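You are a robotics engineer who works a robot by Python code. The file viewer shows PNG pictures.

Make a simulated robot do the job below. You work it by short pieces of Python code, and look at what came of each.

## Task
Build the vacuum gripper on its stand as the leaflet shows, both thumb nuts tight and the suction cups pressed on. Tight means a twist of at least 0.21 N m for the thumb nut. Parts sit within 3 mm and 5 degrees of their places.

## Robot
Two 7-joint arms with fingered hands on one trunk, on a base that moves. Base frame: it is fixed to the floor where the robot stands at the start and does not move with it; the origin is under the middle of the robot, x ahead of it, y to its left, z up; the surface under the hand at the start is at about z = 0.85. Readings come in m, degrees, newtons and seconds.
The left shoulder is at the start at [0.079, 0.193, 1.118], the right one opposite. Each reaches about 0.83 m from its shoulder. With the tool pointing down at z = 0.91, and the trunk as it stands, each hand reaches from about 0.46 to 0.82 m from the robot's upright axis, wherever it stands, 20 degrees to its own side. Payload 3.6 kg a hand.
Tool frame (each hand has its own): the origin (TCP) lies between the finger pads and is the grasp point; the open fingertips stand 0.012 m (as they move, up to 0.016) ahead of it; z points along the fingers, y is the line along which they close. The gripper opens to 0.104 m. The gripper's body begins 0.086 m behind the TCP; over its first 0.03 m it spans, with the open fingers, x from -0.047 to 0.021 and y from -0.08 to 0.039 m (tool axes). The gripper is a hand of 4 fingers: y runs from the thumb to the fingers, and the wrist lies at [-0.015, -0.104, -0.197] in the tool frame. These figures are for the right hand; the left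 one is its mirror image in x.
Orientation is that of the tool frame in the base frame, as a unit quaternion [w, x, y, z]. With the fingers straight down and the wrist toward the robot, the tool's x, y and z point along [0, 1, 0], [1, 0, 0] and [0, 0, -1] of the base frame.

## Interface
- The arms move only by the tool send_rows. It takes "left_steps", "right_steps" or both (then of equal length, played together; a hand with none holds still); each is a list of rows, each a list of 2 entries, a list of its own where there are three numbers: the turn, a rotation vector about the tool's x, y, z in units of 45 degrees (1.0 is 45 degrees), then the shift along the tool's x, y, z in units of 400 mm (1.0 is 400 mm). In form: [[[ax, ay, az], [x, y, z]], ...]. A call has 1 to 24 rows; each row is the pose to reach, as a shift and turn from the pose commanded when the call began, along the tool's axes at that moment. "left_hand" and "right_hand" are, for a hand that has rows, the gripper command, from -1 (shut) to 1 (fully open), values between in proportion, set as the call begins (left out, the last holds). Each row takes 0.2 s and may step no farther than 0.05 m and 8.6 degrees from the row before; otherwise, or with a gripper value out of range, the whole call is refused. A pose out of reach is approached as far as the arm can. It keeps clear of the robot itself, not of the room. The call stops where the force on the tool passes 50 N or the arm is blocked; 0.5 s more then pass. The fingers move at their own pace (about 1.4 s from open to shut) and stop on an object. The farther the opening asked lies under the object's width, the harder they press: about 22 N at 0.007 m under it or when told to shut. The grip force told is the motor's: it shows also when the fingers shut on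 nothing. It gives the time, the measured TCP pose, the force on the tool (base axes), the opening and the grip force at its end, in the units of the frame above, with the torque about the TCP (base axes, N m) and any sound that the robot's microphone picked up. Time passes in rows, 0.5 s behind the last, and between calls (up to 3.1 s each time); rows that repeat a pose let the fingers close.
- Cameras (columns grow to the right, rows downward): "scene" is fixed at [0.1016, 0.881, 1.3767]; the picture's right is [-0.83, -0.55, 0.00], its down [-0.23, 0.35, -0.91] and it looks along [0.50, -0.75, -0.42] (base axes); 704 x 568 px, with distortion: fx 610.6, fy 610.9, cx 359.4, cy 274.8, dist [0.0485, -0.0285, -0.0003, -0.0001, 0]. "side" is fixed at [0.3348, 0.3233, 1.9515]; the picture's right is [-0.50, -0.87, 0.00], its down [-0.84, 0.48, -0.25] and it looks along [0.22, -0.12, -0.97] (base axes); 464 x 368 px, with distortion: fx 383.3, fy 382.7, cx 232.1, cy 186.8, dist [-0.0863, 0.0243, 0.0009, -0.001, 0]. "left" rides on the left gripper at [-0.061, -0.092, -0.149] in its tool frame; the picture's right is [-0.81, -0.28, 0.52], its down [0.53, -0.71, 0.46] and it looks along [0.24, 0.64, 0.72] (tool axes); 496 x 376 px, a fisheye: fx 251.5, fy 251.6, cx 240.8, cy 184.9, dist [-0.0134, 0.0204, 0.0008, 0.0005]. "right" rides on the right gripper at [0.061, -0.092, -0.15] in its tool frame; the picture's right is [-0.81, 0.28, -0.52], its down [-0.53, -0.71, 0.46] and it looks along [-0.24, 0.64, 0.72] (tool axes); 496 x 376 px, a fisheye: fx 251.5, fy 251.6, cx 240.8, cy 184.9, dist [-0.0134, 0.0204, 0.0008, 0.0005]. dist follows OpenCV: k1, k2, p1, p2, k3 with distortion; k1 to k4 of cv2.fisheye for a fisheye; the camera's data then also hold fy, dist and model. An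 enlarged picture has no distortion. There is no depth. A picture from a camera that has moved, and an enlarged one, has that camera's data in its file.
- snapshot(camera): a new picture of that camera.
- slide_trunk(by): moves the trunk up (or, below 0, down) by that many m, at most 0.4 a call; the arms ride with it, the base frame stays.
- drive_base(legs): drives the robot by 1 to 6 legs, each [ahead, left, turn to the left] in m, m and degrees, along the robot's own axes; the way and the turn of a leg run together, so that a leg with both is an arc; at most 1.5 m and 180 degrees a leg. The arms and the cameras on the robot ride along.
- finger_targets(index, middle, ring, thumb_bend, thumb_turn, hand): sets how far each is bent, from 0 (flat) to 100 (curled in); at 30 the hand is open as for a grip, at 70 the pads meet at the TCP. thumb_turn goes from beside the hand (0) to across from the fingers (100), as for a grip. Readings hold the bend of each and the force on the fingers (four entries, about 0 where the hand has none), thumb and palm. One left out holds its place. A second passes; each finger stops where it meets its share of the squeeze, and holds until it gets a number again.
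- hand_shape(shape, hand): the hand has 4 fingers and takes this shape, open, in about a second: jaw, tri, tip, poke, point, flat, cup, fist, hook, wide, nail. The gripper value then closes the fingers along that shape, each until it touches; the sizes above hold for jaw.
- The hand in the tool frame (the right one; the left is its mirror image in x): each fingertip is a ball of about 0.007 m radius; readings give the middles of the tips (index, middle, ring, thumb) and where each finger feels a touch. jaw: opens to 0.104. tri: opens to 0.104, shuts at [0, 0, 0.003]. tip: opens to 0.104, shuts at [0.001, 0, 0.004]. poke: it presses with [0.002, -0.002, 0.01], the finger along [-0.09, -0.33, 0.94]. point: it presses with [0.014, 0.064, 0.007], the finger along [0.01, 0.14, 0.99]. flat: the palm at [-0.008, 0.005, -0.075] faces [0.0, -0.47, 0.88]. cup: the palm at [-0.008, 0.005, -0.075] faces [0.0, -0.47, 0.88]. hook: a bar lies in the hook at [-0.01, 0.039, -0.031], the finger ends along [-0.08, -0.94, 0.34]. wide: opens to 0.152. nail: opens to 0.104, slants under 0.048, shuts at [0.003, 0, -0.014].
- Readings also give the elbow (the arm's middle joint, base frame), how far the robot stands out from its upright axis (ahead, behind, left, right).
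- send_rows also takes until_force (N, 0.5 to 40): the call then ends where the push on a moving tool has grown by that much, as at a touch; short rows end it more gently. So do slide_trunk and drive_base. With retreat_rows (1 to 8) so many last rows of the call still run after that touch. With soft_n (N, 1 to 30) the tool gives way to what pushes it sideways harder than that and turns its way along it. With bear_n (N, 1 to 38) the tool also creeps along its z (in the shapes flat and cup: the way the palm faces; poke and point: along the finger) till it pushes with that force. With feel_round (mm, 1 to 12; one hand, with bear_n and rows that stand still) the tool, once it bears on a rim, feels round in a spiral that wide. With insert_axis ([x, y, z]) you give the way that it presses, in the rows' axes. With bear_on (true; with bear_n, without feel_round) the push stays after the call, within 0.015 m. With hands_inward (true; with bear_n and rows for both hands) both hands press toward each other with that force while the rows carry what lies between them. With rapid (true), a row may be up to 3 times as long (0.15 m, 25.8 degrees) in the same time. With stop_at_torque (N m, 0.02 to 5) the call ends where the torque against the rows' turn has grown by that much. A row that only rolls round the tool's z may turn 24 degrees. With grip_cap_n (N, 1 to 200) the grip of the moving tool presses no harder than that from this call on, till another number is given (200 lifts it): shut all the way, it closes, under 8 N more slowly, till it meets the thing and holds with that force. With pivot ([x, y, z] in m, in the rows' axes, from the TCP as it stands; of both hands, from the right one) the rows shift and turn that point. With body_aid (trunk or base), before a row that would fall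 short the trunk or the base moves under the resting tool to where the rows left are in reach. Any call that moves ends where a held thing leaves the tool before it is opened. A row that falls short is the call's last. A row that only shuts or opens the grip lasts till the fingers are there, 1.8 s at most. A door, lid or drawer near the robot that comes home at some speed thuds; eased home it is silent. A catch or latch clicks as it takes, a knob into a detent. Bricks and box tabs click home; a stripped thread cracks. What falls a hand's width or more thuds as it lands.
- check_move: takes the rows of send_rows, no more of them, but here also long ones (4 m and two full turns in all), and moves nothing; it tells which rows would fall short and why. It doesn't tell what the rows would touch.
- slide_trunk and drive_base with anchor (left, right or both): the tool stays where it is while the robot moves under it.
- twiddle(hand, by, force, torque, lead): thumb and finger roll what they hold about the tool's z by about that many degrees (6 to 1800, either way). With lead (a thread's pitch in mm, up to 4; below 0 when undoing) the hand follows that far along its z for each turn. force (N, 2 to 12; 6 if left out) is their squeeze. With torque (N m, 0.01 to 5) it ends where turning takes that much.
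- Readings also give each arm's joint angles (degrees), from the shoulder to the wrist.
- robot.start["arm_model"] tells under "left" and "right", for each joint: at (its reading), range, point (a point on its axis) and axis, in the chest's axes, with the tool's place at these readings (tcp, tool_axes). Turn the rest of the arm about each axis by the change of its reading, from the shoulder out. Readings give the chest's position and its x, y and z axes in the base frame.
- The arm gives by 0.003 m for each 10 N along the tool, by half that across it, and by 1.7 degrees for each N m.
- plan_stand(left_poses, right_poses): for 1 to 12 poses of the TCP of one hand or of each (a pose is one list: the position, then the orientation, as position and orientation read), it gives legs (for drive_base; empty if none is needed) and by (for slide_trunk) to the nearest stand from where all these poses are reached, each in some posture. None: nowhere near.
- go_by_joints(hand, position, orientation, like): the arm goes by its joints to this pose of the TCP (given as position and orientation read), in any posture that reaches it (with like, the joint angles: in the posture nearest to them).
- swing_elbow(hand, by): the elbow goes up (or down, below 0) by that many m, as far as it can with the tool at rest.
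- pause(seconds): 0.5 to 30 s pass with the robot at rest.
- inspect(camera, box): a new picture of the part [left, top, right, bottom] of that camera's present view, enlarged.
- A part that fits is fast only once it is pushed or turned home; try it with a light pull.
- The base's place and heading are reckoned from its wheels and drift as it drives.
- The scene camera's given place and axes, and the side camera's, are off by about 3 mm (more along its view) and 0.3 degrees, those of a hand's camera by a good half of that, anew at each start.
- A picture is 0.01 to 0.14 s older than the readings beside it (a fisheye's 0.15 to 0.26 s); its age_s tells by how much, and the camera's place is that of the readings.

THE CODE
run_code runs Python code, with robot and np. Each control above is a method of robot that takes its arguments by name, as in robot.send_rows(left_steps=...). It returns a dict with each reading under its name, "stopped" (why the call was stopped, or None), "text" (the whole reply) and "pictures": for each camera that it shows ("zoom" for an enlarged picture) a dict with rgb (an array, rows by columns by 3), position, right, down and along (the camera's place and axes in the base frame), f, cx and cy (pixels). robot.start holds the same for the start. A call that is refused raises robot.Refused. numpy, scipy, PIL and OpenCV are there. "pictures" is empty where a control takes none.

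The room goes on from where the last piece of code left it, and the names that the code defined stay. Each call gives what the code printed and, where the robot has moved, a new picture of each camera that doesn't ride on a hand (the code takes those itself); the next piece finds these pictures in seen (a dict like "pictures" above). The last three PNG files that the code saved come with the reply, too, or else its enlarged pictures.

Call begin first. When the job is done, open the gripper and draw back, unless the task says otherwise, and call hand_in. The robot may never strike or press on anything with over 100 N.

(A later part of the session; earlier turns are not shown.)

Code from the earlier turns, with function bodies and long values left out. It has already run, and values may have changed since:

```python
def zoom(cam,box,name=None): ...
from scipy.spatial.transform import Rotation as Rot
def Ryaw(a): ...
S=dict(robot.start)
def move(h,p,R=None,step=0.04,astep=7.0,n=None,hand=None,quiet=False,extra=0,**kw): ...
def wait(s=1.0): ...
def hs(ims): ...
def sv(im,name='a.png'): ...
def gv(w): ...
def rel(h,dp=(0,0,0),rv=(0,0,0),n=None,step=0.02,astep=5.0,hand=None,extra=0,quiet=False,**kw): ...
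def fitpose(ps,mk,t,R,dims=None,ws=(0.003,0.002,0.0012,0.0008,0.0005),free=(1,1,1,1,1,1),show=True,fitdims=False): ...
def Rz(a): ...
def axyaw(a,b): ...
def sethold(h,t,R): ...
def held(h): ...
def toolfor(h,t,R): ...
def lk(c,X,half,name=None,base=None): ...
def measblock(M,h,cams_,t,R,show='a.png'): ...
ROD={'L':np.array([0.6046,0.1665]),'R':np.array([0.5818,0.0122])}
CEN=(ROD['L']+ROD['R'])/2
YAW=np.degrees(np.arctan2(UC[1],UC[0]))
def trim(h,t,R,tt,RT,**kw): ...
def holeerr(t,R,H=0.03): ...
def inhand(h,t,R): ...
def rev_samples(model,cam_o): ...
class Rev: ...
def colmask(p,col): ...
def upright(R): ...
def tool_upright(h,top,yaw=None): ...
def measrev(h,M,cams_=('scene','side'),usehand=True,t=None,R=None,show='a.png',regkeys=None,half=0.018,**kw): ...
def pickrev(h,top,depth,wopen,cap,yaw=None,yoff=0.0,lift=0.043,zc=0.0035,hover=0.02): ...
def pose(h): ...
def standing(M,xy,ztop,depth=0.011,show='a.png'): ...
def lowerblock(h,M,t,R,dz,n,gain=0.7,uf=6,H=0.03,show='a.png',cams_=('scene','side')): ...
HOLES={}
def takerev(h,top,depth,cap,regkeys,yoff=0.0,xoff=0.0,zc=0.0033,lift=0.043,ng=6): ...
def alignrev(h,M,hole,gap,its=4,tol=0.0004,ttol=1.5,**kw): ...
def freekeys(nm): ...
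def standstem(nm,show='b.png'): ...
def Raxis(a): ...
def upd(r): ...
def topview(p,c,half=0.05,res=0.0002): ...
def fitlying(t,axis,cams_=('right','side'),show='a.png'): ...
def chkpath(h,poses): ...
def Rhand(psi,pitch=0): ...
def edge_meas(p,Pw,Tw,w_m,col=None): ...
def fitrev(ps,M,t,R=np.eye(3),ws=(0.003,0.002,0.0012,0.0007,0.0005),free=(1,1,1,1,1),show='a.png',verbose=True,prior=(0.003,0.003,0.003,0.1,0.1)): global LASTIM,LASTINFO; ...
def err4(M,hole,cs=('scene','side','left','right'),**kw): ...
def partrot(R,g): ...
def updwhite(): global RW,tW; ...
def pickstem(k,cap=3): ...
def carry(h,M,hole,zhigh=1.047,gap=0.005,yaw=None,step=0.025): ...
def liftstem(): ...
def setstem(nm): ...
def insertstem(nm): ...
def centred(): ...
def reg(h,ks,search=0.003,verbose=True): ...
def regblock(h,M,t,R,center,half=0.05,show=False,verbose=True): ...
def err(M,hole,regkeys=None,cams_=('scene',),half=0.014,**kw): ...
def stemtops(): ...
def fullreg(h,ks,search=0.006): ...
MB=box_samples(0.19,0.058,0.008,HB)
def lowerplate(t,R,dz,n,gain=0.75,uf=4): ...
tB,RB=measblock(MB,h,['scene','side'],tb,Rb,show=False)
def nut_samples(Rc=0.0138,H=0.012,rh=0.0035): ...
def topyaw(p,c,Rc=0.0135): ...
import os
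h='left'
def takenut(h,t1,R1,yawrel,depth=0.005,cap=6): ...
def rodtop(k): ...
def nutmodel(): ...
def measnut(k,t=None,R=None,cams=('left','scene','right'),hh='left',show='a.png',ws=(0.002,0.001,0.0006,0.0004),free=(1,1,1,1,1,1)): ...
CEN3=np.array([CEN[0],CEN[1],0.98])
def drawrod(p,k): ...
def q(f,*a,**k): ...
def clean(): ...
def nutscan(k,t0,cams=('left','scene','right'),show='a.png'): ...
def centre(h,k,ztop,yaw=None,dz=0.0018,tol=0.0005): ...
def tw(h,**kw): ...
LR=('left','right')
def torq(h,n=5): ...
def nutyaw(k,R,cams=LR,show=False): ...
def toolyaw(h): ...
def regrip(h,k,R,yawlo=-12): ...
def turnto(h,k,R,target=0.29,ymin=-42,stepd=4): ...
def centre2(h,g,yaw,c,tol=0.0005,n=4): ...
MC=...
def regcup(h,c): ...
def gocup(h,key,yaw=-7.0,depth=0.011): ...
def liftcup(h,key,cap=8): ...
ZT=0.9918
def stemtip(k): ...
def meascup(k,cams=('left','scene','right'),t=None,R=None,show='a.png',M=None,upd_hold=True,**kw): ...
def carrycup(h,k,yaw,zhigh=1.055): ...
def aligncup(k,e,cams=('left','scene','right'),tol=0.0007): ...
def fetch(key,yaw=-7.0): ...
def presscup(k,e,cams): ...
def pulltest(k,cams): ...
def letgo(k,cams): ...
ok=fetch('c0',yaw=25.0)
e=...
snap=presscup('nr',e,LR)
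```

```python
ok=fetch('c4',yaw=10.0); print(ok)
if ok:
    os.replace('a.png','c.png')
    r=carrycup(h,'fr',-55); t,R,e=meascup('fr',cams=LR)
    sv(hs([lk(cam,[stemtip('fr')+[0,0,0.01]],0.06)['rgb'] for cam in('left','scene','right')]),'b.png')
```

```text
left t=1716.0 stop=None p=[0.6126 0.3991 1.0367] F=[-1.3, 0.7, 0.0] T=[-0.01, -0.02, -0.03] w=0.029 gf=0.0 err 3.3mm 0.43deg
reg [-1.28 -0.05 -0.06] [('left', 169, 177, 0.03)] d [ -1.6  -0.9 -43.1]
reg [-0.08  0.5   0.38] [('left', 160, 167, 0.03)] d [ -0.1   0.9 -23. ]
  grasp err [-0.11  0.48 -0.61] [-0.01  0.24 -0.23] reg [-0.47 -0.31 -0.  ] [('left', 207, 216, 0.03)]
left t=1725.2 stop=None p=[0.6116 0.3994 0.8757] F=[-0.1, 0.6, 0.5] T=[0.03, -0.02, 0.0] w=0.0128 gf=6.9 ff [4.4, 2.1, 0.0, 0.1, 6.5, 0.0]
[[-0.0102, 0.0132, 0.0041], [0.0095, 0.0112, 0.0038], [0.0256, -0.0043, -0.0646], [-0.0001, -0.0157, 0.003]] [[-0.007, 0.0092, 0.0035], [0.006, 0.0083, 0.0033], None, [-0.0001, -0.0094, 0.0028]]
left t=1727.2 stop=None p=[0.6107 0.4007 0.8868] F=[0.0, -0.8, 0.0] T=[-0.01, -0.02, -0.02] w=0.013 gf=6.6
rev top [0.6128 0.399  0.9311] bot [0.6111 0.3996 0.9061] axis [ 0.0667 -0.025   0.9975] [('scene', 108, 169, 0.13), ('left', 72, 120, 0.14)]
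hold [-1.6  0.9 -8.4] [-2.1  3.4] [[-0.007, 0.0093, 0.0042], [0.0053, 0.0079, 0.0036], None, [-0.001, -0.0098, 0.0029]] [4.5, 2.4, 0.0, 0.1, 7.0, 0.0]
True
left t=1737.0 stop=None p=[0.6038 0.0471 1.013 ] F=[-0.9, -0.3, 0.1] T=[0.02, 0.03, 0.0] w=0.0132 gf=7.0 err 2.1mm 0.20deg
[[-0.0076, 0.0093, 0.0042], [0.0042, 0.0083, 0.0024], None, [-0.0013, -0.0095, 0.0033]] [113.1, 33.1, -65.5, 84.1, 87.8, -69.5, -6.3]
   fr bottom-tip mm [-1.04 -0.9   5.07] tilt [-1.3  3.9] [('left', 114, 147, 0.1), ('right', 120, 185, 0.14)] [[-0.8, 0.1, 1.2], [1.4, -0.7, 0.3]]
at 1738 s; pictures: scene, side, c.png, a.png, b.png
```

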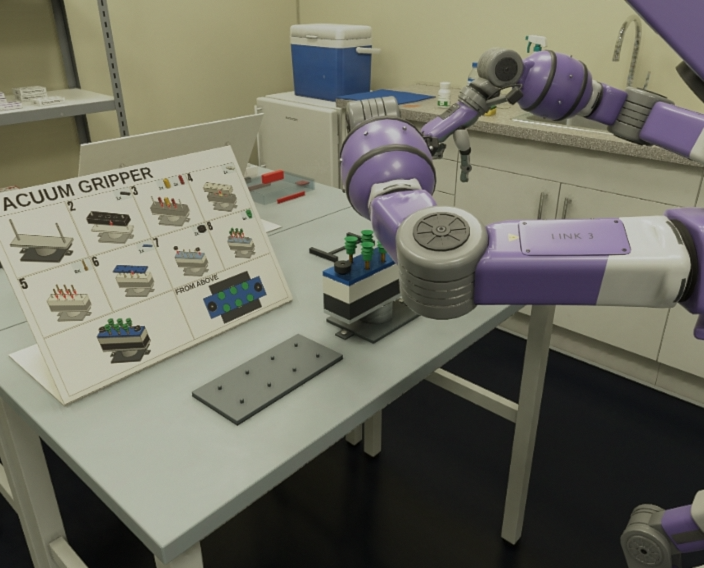

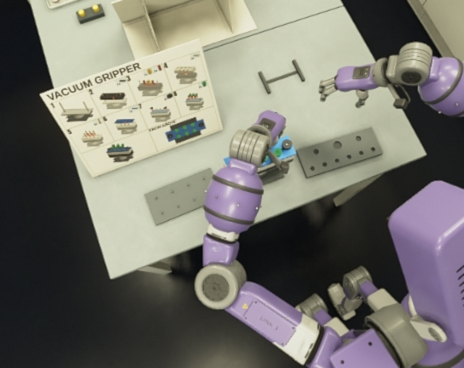

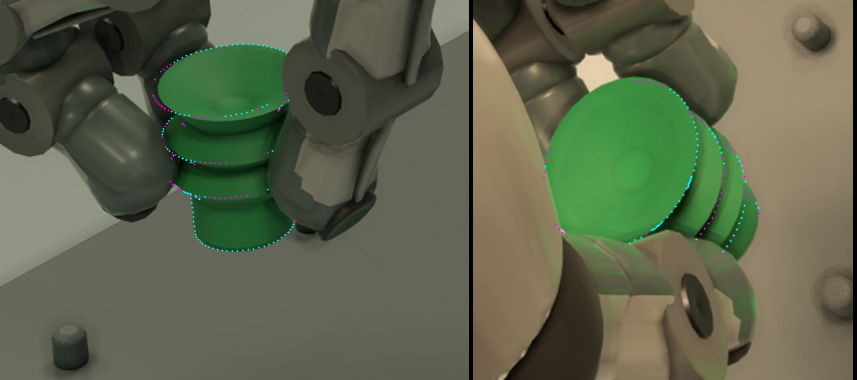

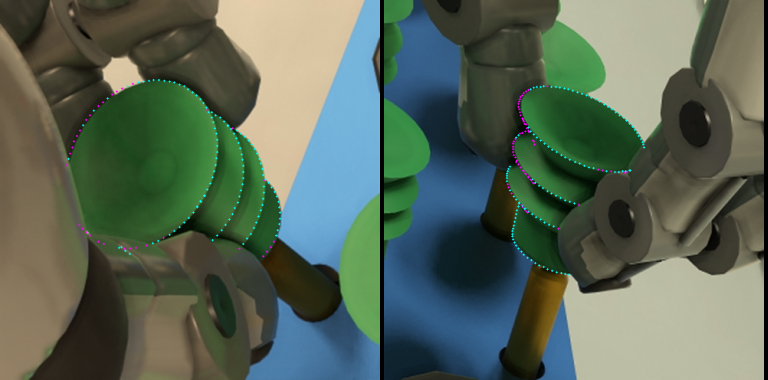

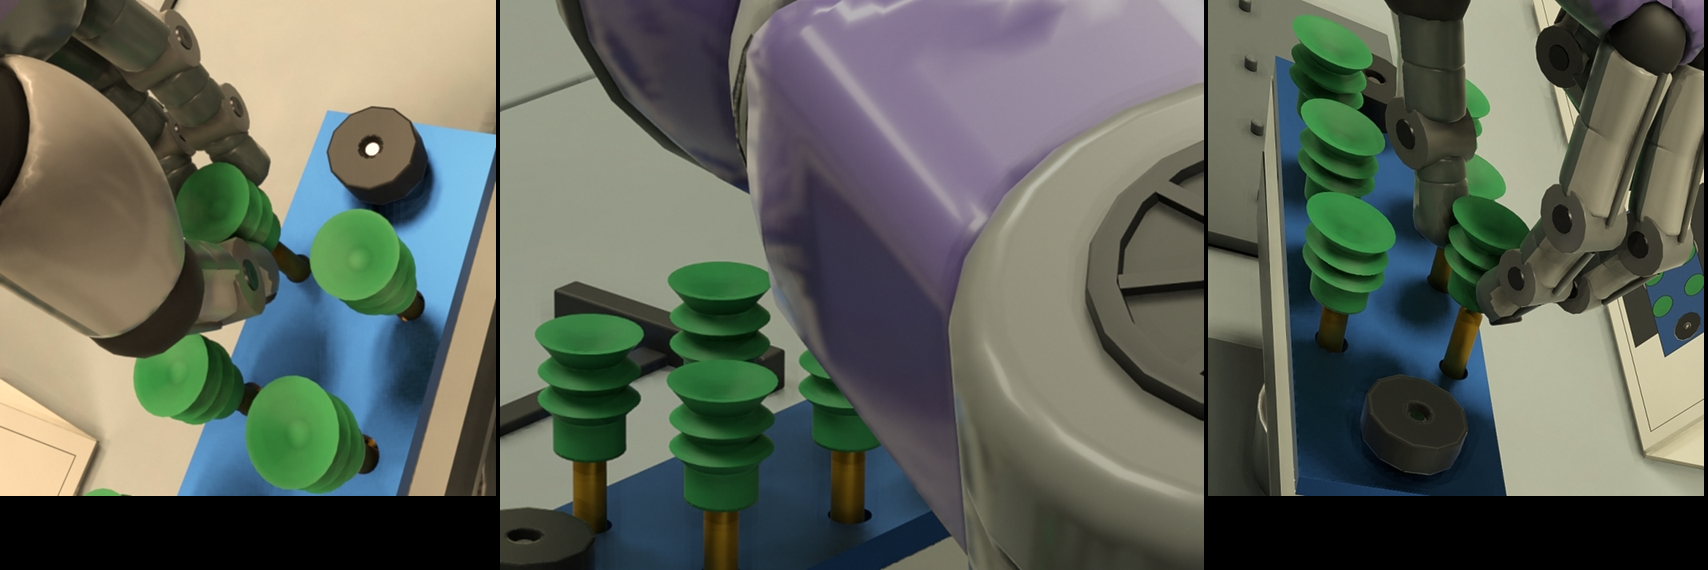

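```python
p,Rc=pose(h); print(Rc[:,2])
dR=upright(R); b=t-R[:,2]*MC.L; pn=stemtip('fr')+[0,0,0.0045]+dR@(p-b)
rel(h,pn-p,Rot.from_matrix(dR).as_rotvec(degrees=True),n=4,until_force=3); wait(0.9)
t,R,e=meascup('fr',cams=LR,show='b.png')
if np.degrees(np.hypot(*R[:2,2]))<3:
    snap=presscup('fr',e,LR); print('snap',snap)
    if snap: pulltest('fr',LR); letgo('fr',LR)
```

```text
[ 0.0033 -0.0699 -0.9975]
left t=1739.2 stop=None p=[0.6062 0.0488 1.0118] F=[-0.4, -0.8, 0.0] T=[-0.01, 0.01, 0.02] w=0.0132 gf=6.6
   fr bottom-tip mm [ 0.45 -0.23  3.98] tilt [ 0.4 -0.4] [('left', 51, 152, 0.28), ('right', 174, 198, 0.07)] [[0.8, -1.5, -0.4], [1.4, -0.8, 0.4]]
   fr bottom-tip mm [ 0.39 -0.15  0.9 ] tilt [ 0.3 -0.6] [('left', 133, 151, 0.1), ('right', 174, 202, 0.07)] [[-0.2, 0.1, 0.8], [1.4, -0.8, 0.4]]
left t=1743.9 stop=None p=[0.6055 0.0477 1.0034] F=[-0.4, 0.2, -0.3] T=[0.0, 0.01, -0.02] w=0.0131 gf=6.9
   fr bottom-tip mm [ 0.43 -0.15 -5.39] tilt [ 0.3 -0.6] [('left', 138, 152, 0.07), ('right', 177, 200, 0.07)] [[-0.6, -0.6, -0.1], [1.5, -0.7, 0.3]]
[-0.13, 0.02, -0.02] 0.0131
left t=1746.5 stop=None p=[0.6058 0.0475 0.9988] F=[-0.7, 0.0, 1.0] T=[0.01, 0.0, 0.0] w=0.0132 gf=6.9
   fr bottom-tip mm [ 0.4   0.14 -8.18] tilt [ 0.7 -3. ] [('left', 144, 160, 0.08), ('right', 119, 178, 0.16)] [[-1.0, -0.7, -0.1], [1.4, -0.7, 0.5]]
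[0.15, 0.08, 1.77] 0.0132
HEARD snap 1748.7
left t=1748.7 stop=stopped in row 5 (left hand): the force on the tool changed by as much as was asked; the commanded pose now lies on the row's line, as far along as the tool got p=[0.606  0.0475 0.9993] F=[0.4, -1.1, 2.0] T=[0.0, -0.02, 0.0] w=0.0131 gf=6.8 SOUND [('heard', 'snap')]
   fr bottom-tip mm [ 0.66  0.44 -8.03] tilt [0.7 0.3] [('left', 124, 140, 0.1), ('right', 164, 182, 0.06)] [[0.6, 0.4, 0.4], [1.4, -0.6, 0.2]]
[0.0, -0.29, 1.91] 0.0131
snap True
pull [-0.16, -0.2, -2.08] 3
   fr bottom-tip mm [ 0.54  0.16 -7.59] tilt [ 0.8 -0.3] [('left', 132, 156, 0.07), ('right', 160, 178, 0.07)] [[-0.0, 0.7, -1.1], [1.4, -0.7, 0.2]]
left t=1755.9 stop=None p=[0.6072 0.0483 0.9992] F=[-0.2, -1.1, 0.7] T=[-0.01, 0.01, -0.03] w=0.0282 gf=0.0 ff [0.0, 0.1, 0.0, 0.0, 0.0, 0.1]
[[-0.0083, 0.0211, 0.004], [0.0093, 0.0207, 0.0044], [0.0254, -0.0075, -0.0554], [0.0003, -0.0223, 0.0027]] None
left t=1758.4 stop=None p=[0.6053 0.0482 1.0237] F=[0.9, 0.6, -0.1] T=[0.03, -0.03, 0.03] w=0.0282 gf=0.0
   fr bottom-tip mm [-0.11  0.32 -7.91] tilt [-0.1 -0. ] [('left', 165, 167, 0.03), ('right', 245, 265, 0.04)] [[-0.2, -0.4, 0.8], [1.5, -0.6, 0.2]]
at 1759 s; pictures: scene, side, b.png, a.png
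```

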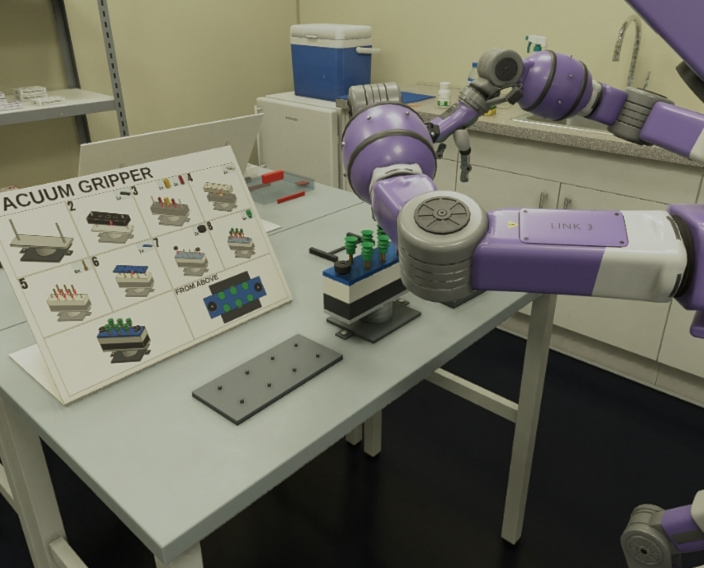

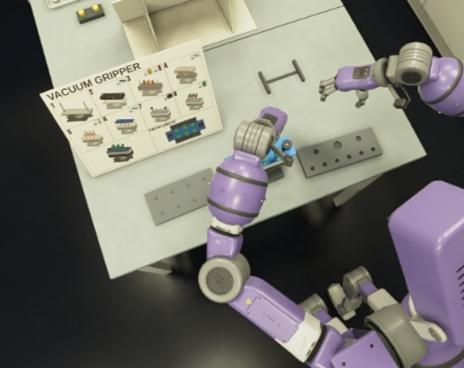

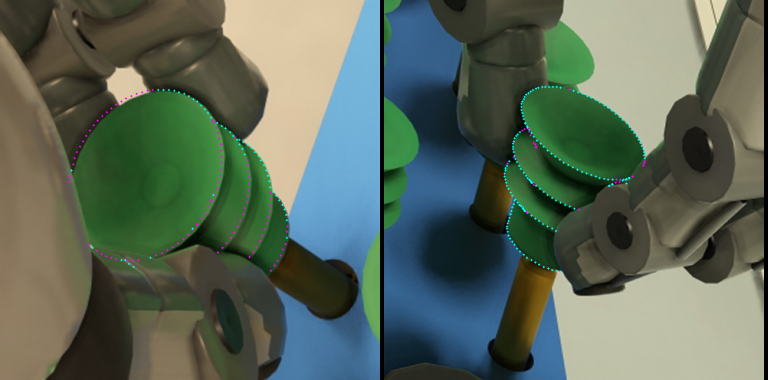

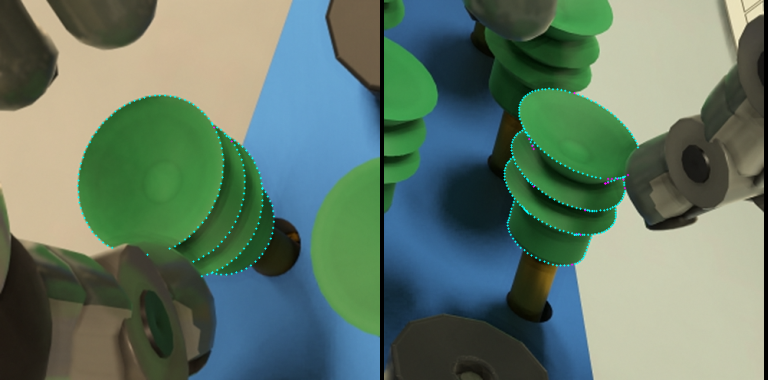

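```python
r=rel(h,[0,0,0.06],n=4,quiet=True)
print(chkpath(h,[(np.array([0.55,0.2,1.10]),Ryaw(-10)),(np.array([0.47,0.27,1.14]),Ryaw(0))]))
r=move(h,[0.55,0.2,1.10],-10.0,step=0.03); r=move(h,[0.47,0.27,1.14],0.0,step=0.03,hand=1.0); wait(1.0)
pr=lk('right',[[CEN[0],CEN[1],0.96]],0.11); sv(pr['rgb'],'c.png')
print(chkpath('right',[(np.array([0.52,-0.27,1.12]),Ryaw(15))]))
r=move('right',[0.52,-0.27,1.12],15.0,step=0.03,hand=1.0); wait(1.5)
ps=lk('scene',[[CEN[0],CEN[1],0.935]],0.11); pd=lk('side',[[CEN[0],CEN[1],0.96]],0.12); pf=zoom('scene',[85,305,165,370])
sv(hs([ps['rgb'],pd['rgb'],pf['rgb']]),'a.png')
print(S['left_joint angles'],S['left_grip_width'],S['right_grip_width'])
```

```text
every row is in reach
left fingertips at the last pose, as now bent (base frame): [[0.491, 0.261, 1.136], [0.491, 0.278, 1.136], [0.463, 0.294, 1.195], [0.448, 0.269, 1.137]]
left t=1762.3 stop=None p=[0.5506 0.1988 1.1002] F=[0.0, -0.2, -0.5] T=[0.0, 0.03, -0.01] w=0.0282 gf=0.0 err 1.0mm 0.39deg
left t=1763.6 stop=None p=[0.4681 0.2695 1.1395] F=[-0.3, -0.2, 0.1] T=[0.03, -0.01, -0.02] w=0.0976 gf=0.0 err 1.4mm 0.24deg
every row is in reach
right fingertips at the last pose, as now bent (base frame): [[0.563, -0.25, 1.116], [0.568, -0.268, 1.116], [0.521, -0.297, 1.175], [0.476, -0.283, 1.117]]
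right t=1767.8 stop=None p=[ 0.5219 -0.2727  1.1189] F=[0.7, 0.1, 0.6] T=[-0.01, 0.02, 0.0] w=0.0998 gf=0.0 err 2.7mm 0.25deg
[131.4, 68.0, -61.7, 117.4, 83.4, -97.9, 46.9] 0.0976 0.0998
at 1771 s; pictures: scene, side, c.png, a.png
```

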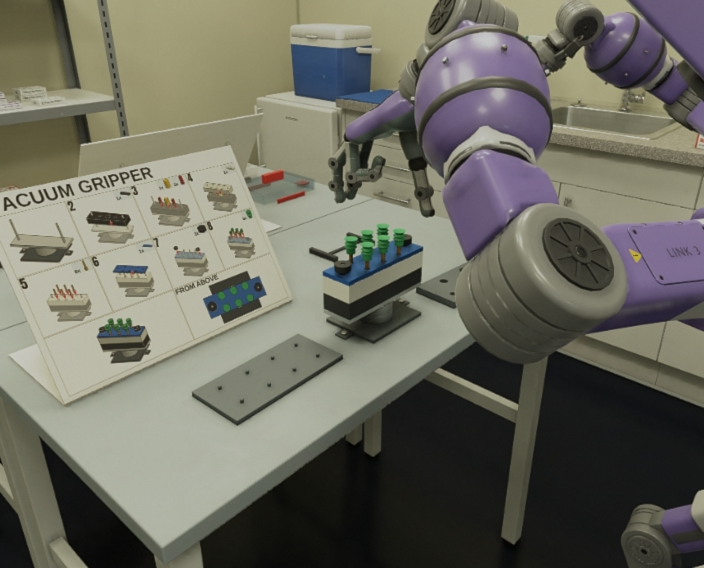

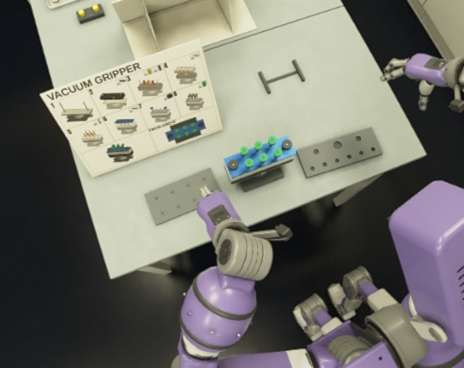

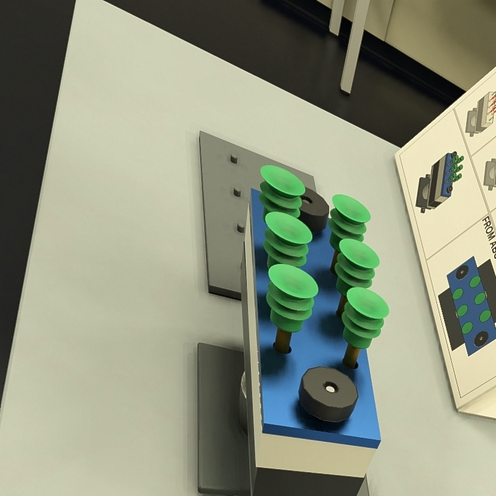

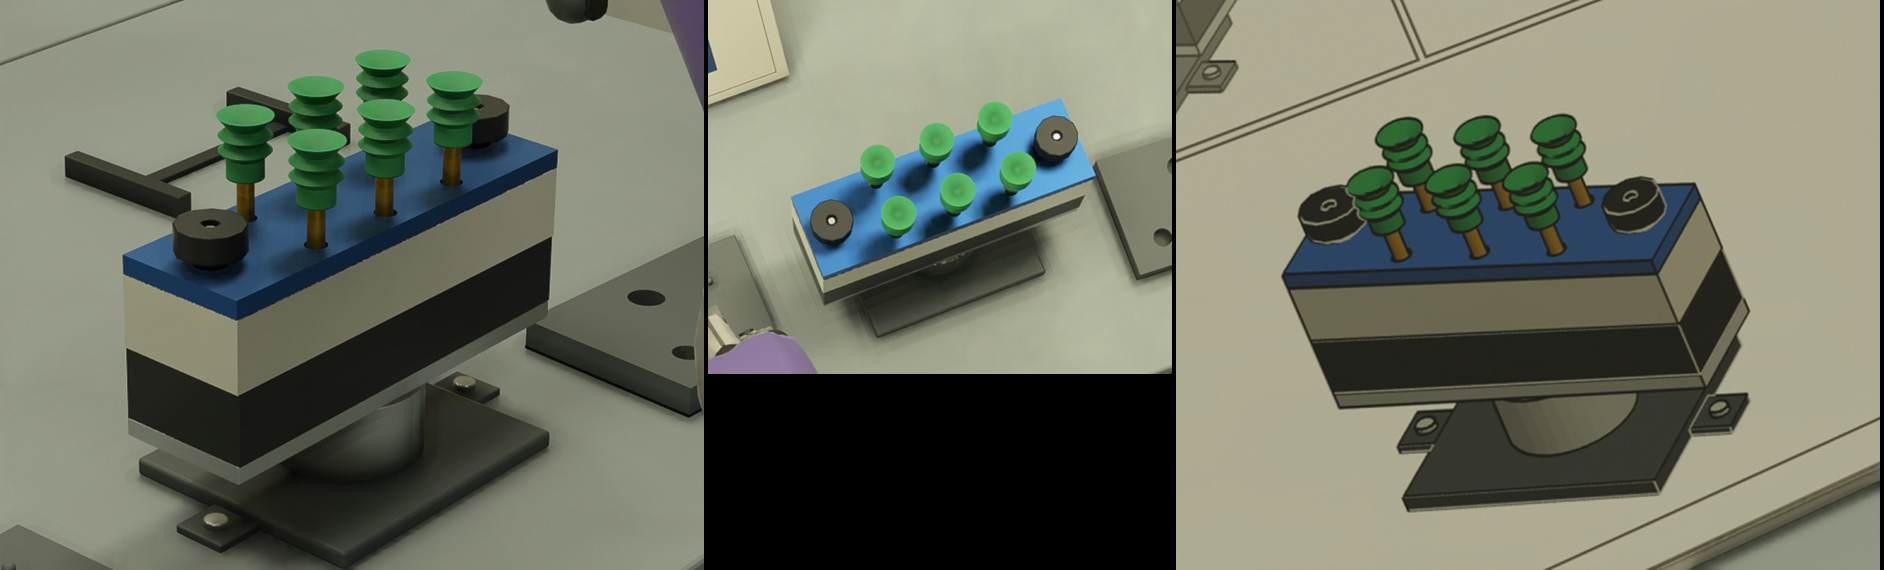

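```python
wait(3.0)
for k in('nl','fl','nm','fm','nr','fr'):
    t0=stemtip(k)+[0,0,MC.L-0.008]
    t,R=fitrev([lk(c,[t0,t0-[0,0,MC.L]],0.018) for c in('scene','side')],MC,t0,ws=(0.0015,0.001,0.0005),show=False,verbose=False)
    b=t-R[:,2]*MC.L; print(k,'xy off hole mm',np.round((b-HOLES[k])[:2]*1000,1),'depth',round((ZT-b[2])*1000,2),'tilt',np.round(np.degrees(R[:2,2]),1),LASTINFO)
for k in 'LR': t,R=nutscan(k,np.array([ROD[k][0],ROD[k][1],0.9823]),cams=('scene','side'),show=False)
t,R=fitpose([lk(c,[tB],0.11) for c in('scene','side')],MB,tB,RB,ws=(0.0015,0.0008,0.0005),show='a.png'); print(np.round((t-tB)*1000,2),np.round((t-CEN3)[:2]*1000,2))
```

```text
nl xy off hole mm [-1.1  0.9] depth 8.08 tilt [-0.2 -0. ] [('scene', 263, 289, 0.05), ('side', 148, 169, 0.09)]
fl xy off hole mm [-1.   0.4] depth 8.08 tilt [-0.2 -0. ] [('scene', 263, 292, 0.07), ('side', 157, 172, 0.08)]
nm xy off hole mm [-0.7  0.9] depth 8.11 tilt [-0.1  0. ] [('scene', 266, 292, 0.05), ('side', 156, 170, 0.08)]
fm xy off hole mm [-1.2  0.4] depth 8.14 tilt [-0.1 -0. ] [('scene', 215, 258, 0.07), ('side', 169, 180, 0.06)]
nr xy off hole mm [-1.3  0.4] depth 8.11 tilt [-0.1  0. ] [('scene', 270, 290, 0.05), ('side', 165, 179, 0.08)]
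fr xy off hole mm [-1.5  0.8] depth 8.13 tilt [-0.1 -0. ] [('scene', 213, 250, 0.06), ('side', 176, 185, 0.05)]
    fit [0.6045 0.1666 0.9822] eul zyx [32.5   0.4   0.84] [('scene', 134, 0.073), ('side', 121, 0.109)]
bottom rel rod top mm [ -0.28   0.24 -13.82] gap to plate -0.26 tilt [ 0.79 -0.5 ] yaw 2.5
    fit [0.5815 0.0122 0.9823] eul zyx [10.16  0.05  1.53] [('scene', 94, 0.127), ('side', 128, 0.1)]
bottom rel rod top mm [ -0.4    0.41 -13.74] gap to plate -0.18 tilt [ 0.32 -1.5 ] yaw 10.2
fit [0.5927 0.0896 0.9664] eul zyx [-98.69   0.01  -0.07] [('scene', 242, 0.103), ('side', 173, 0.163)] 
[ 0.04  0.21 -0.05] [-0.47  0.24]
at 1783 s; pictures: scene, side, a.png
```

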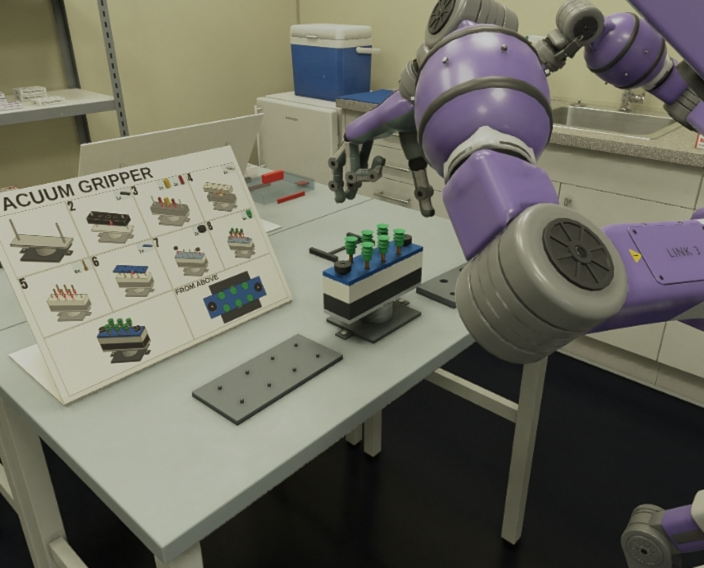

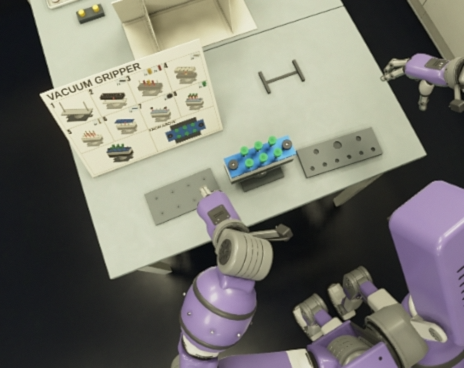

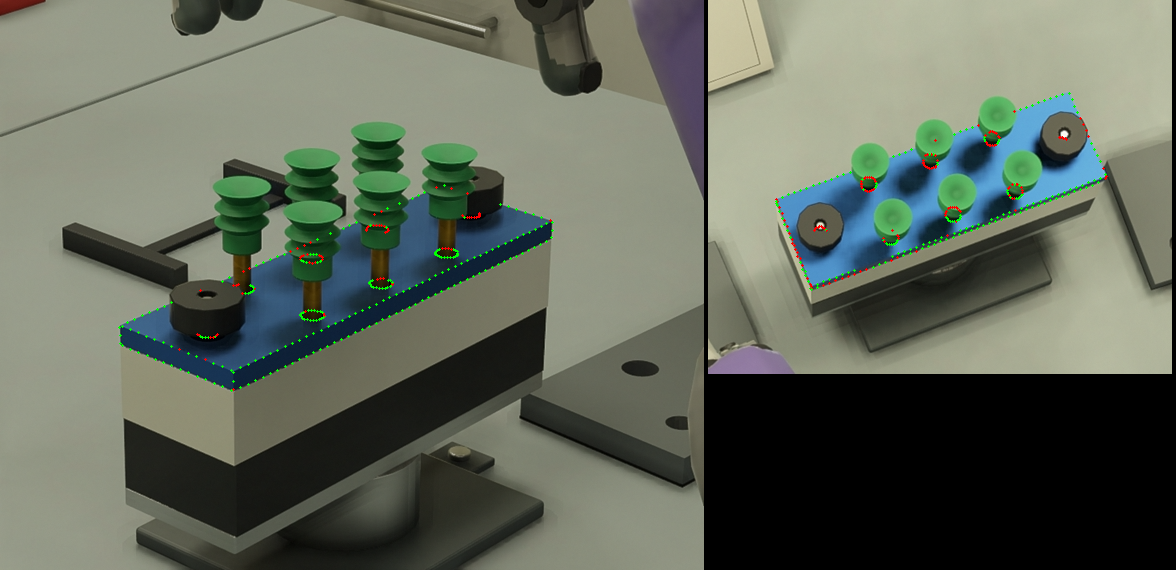

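Request:
hand_in()

```text
Handed in.
```

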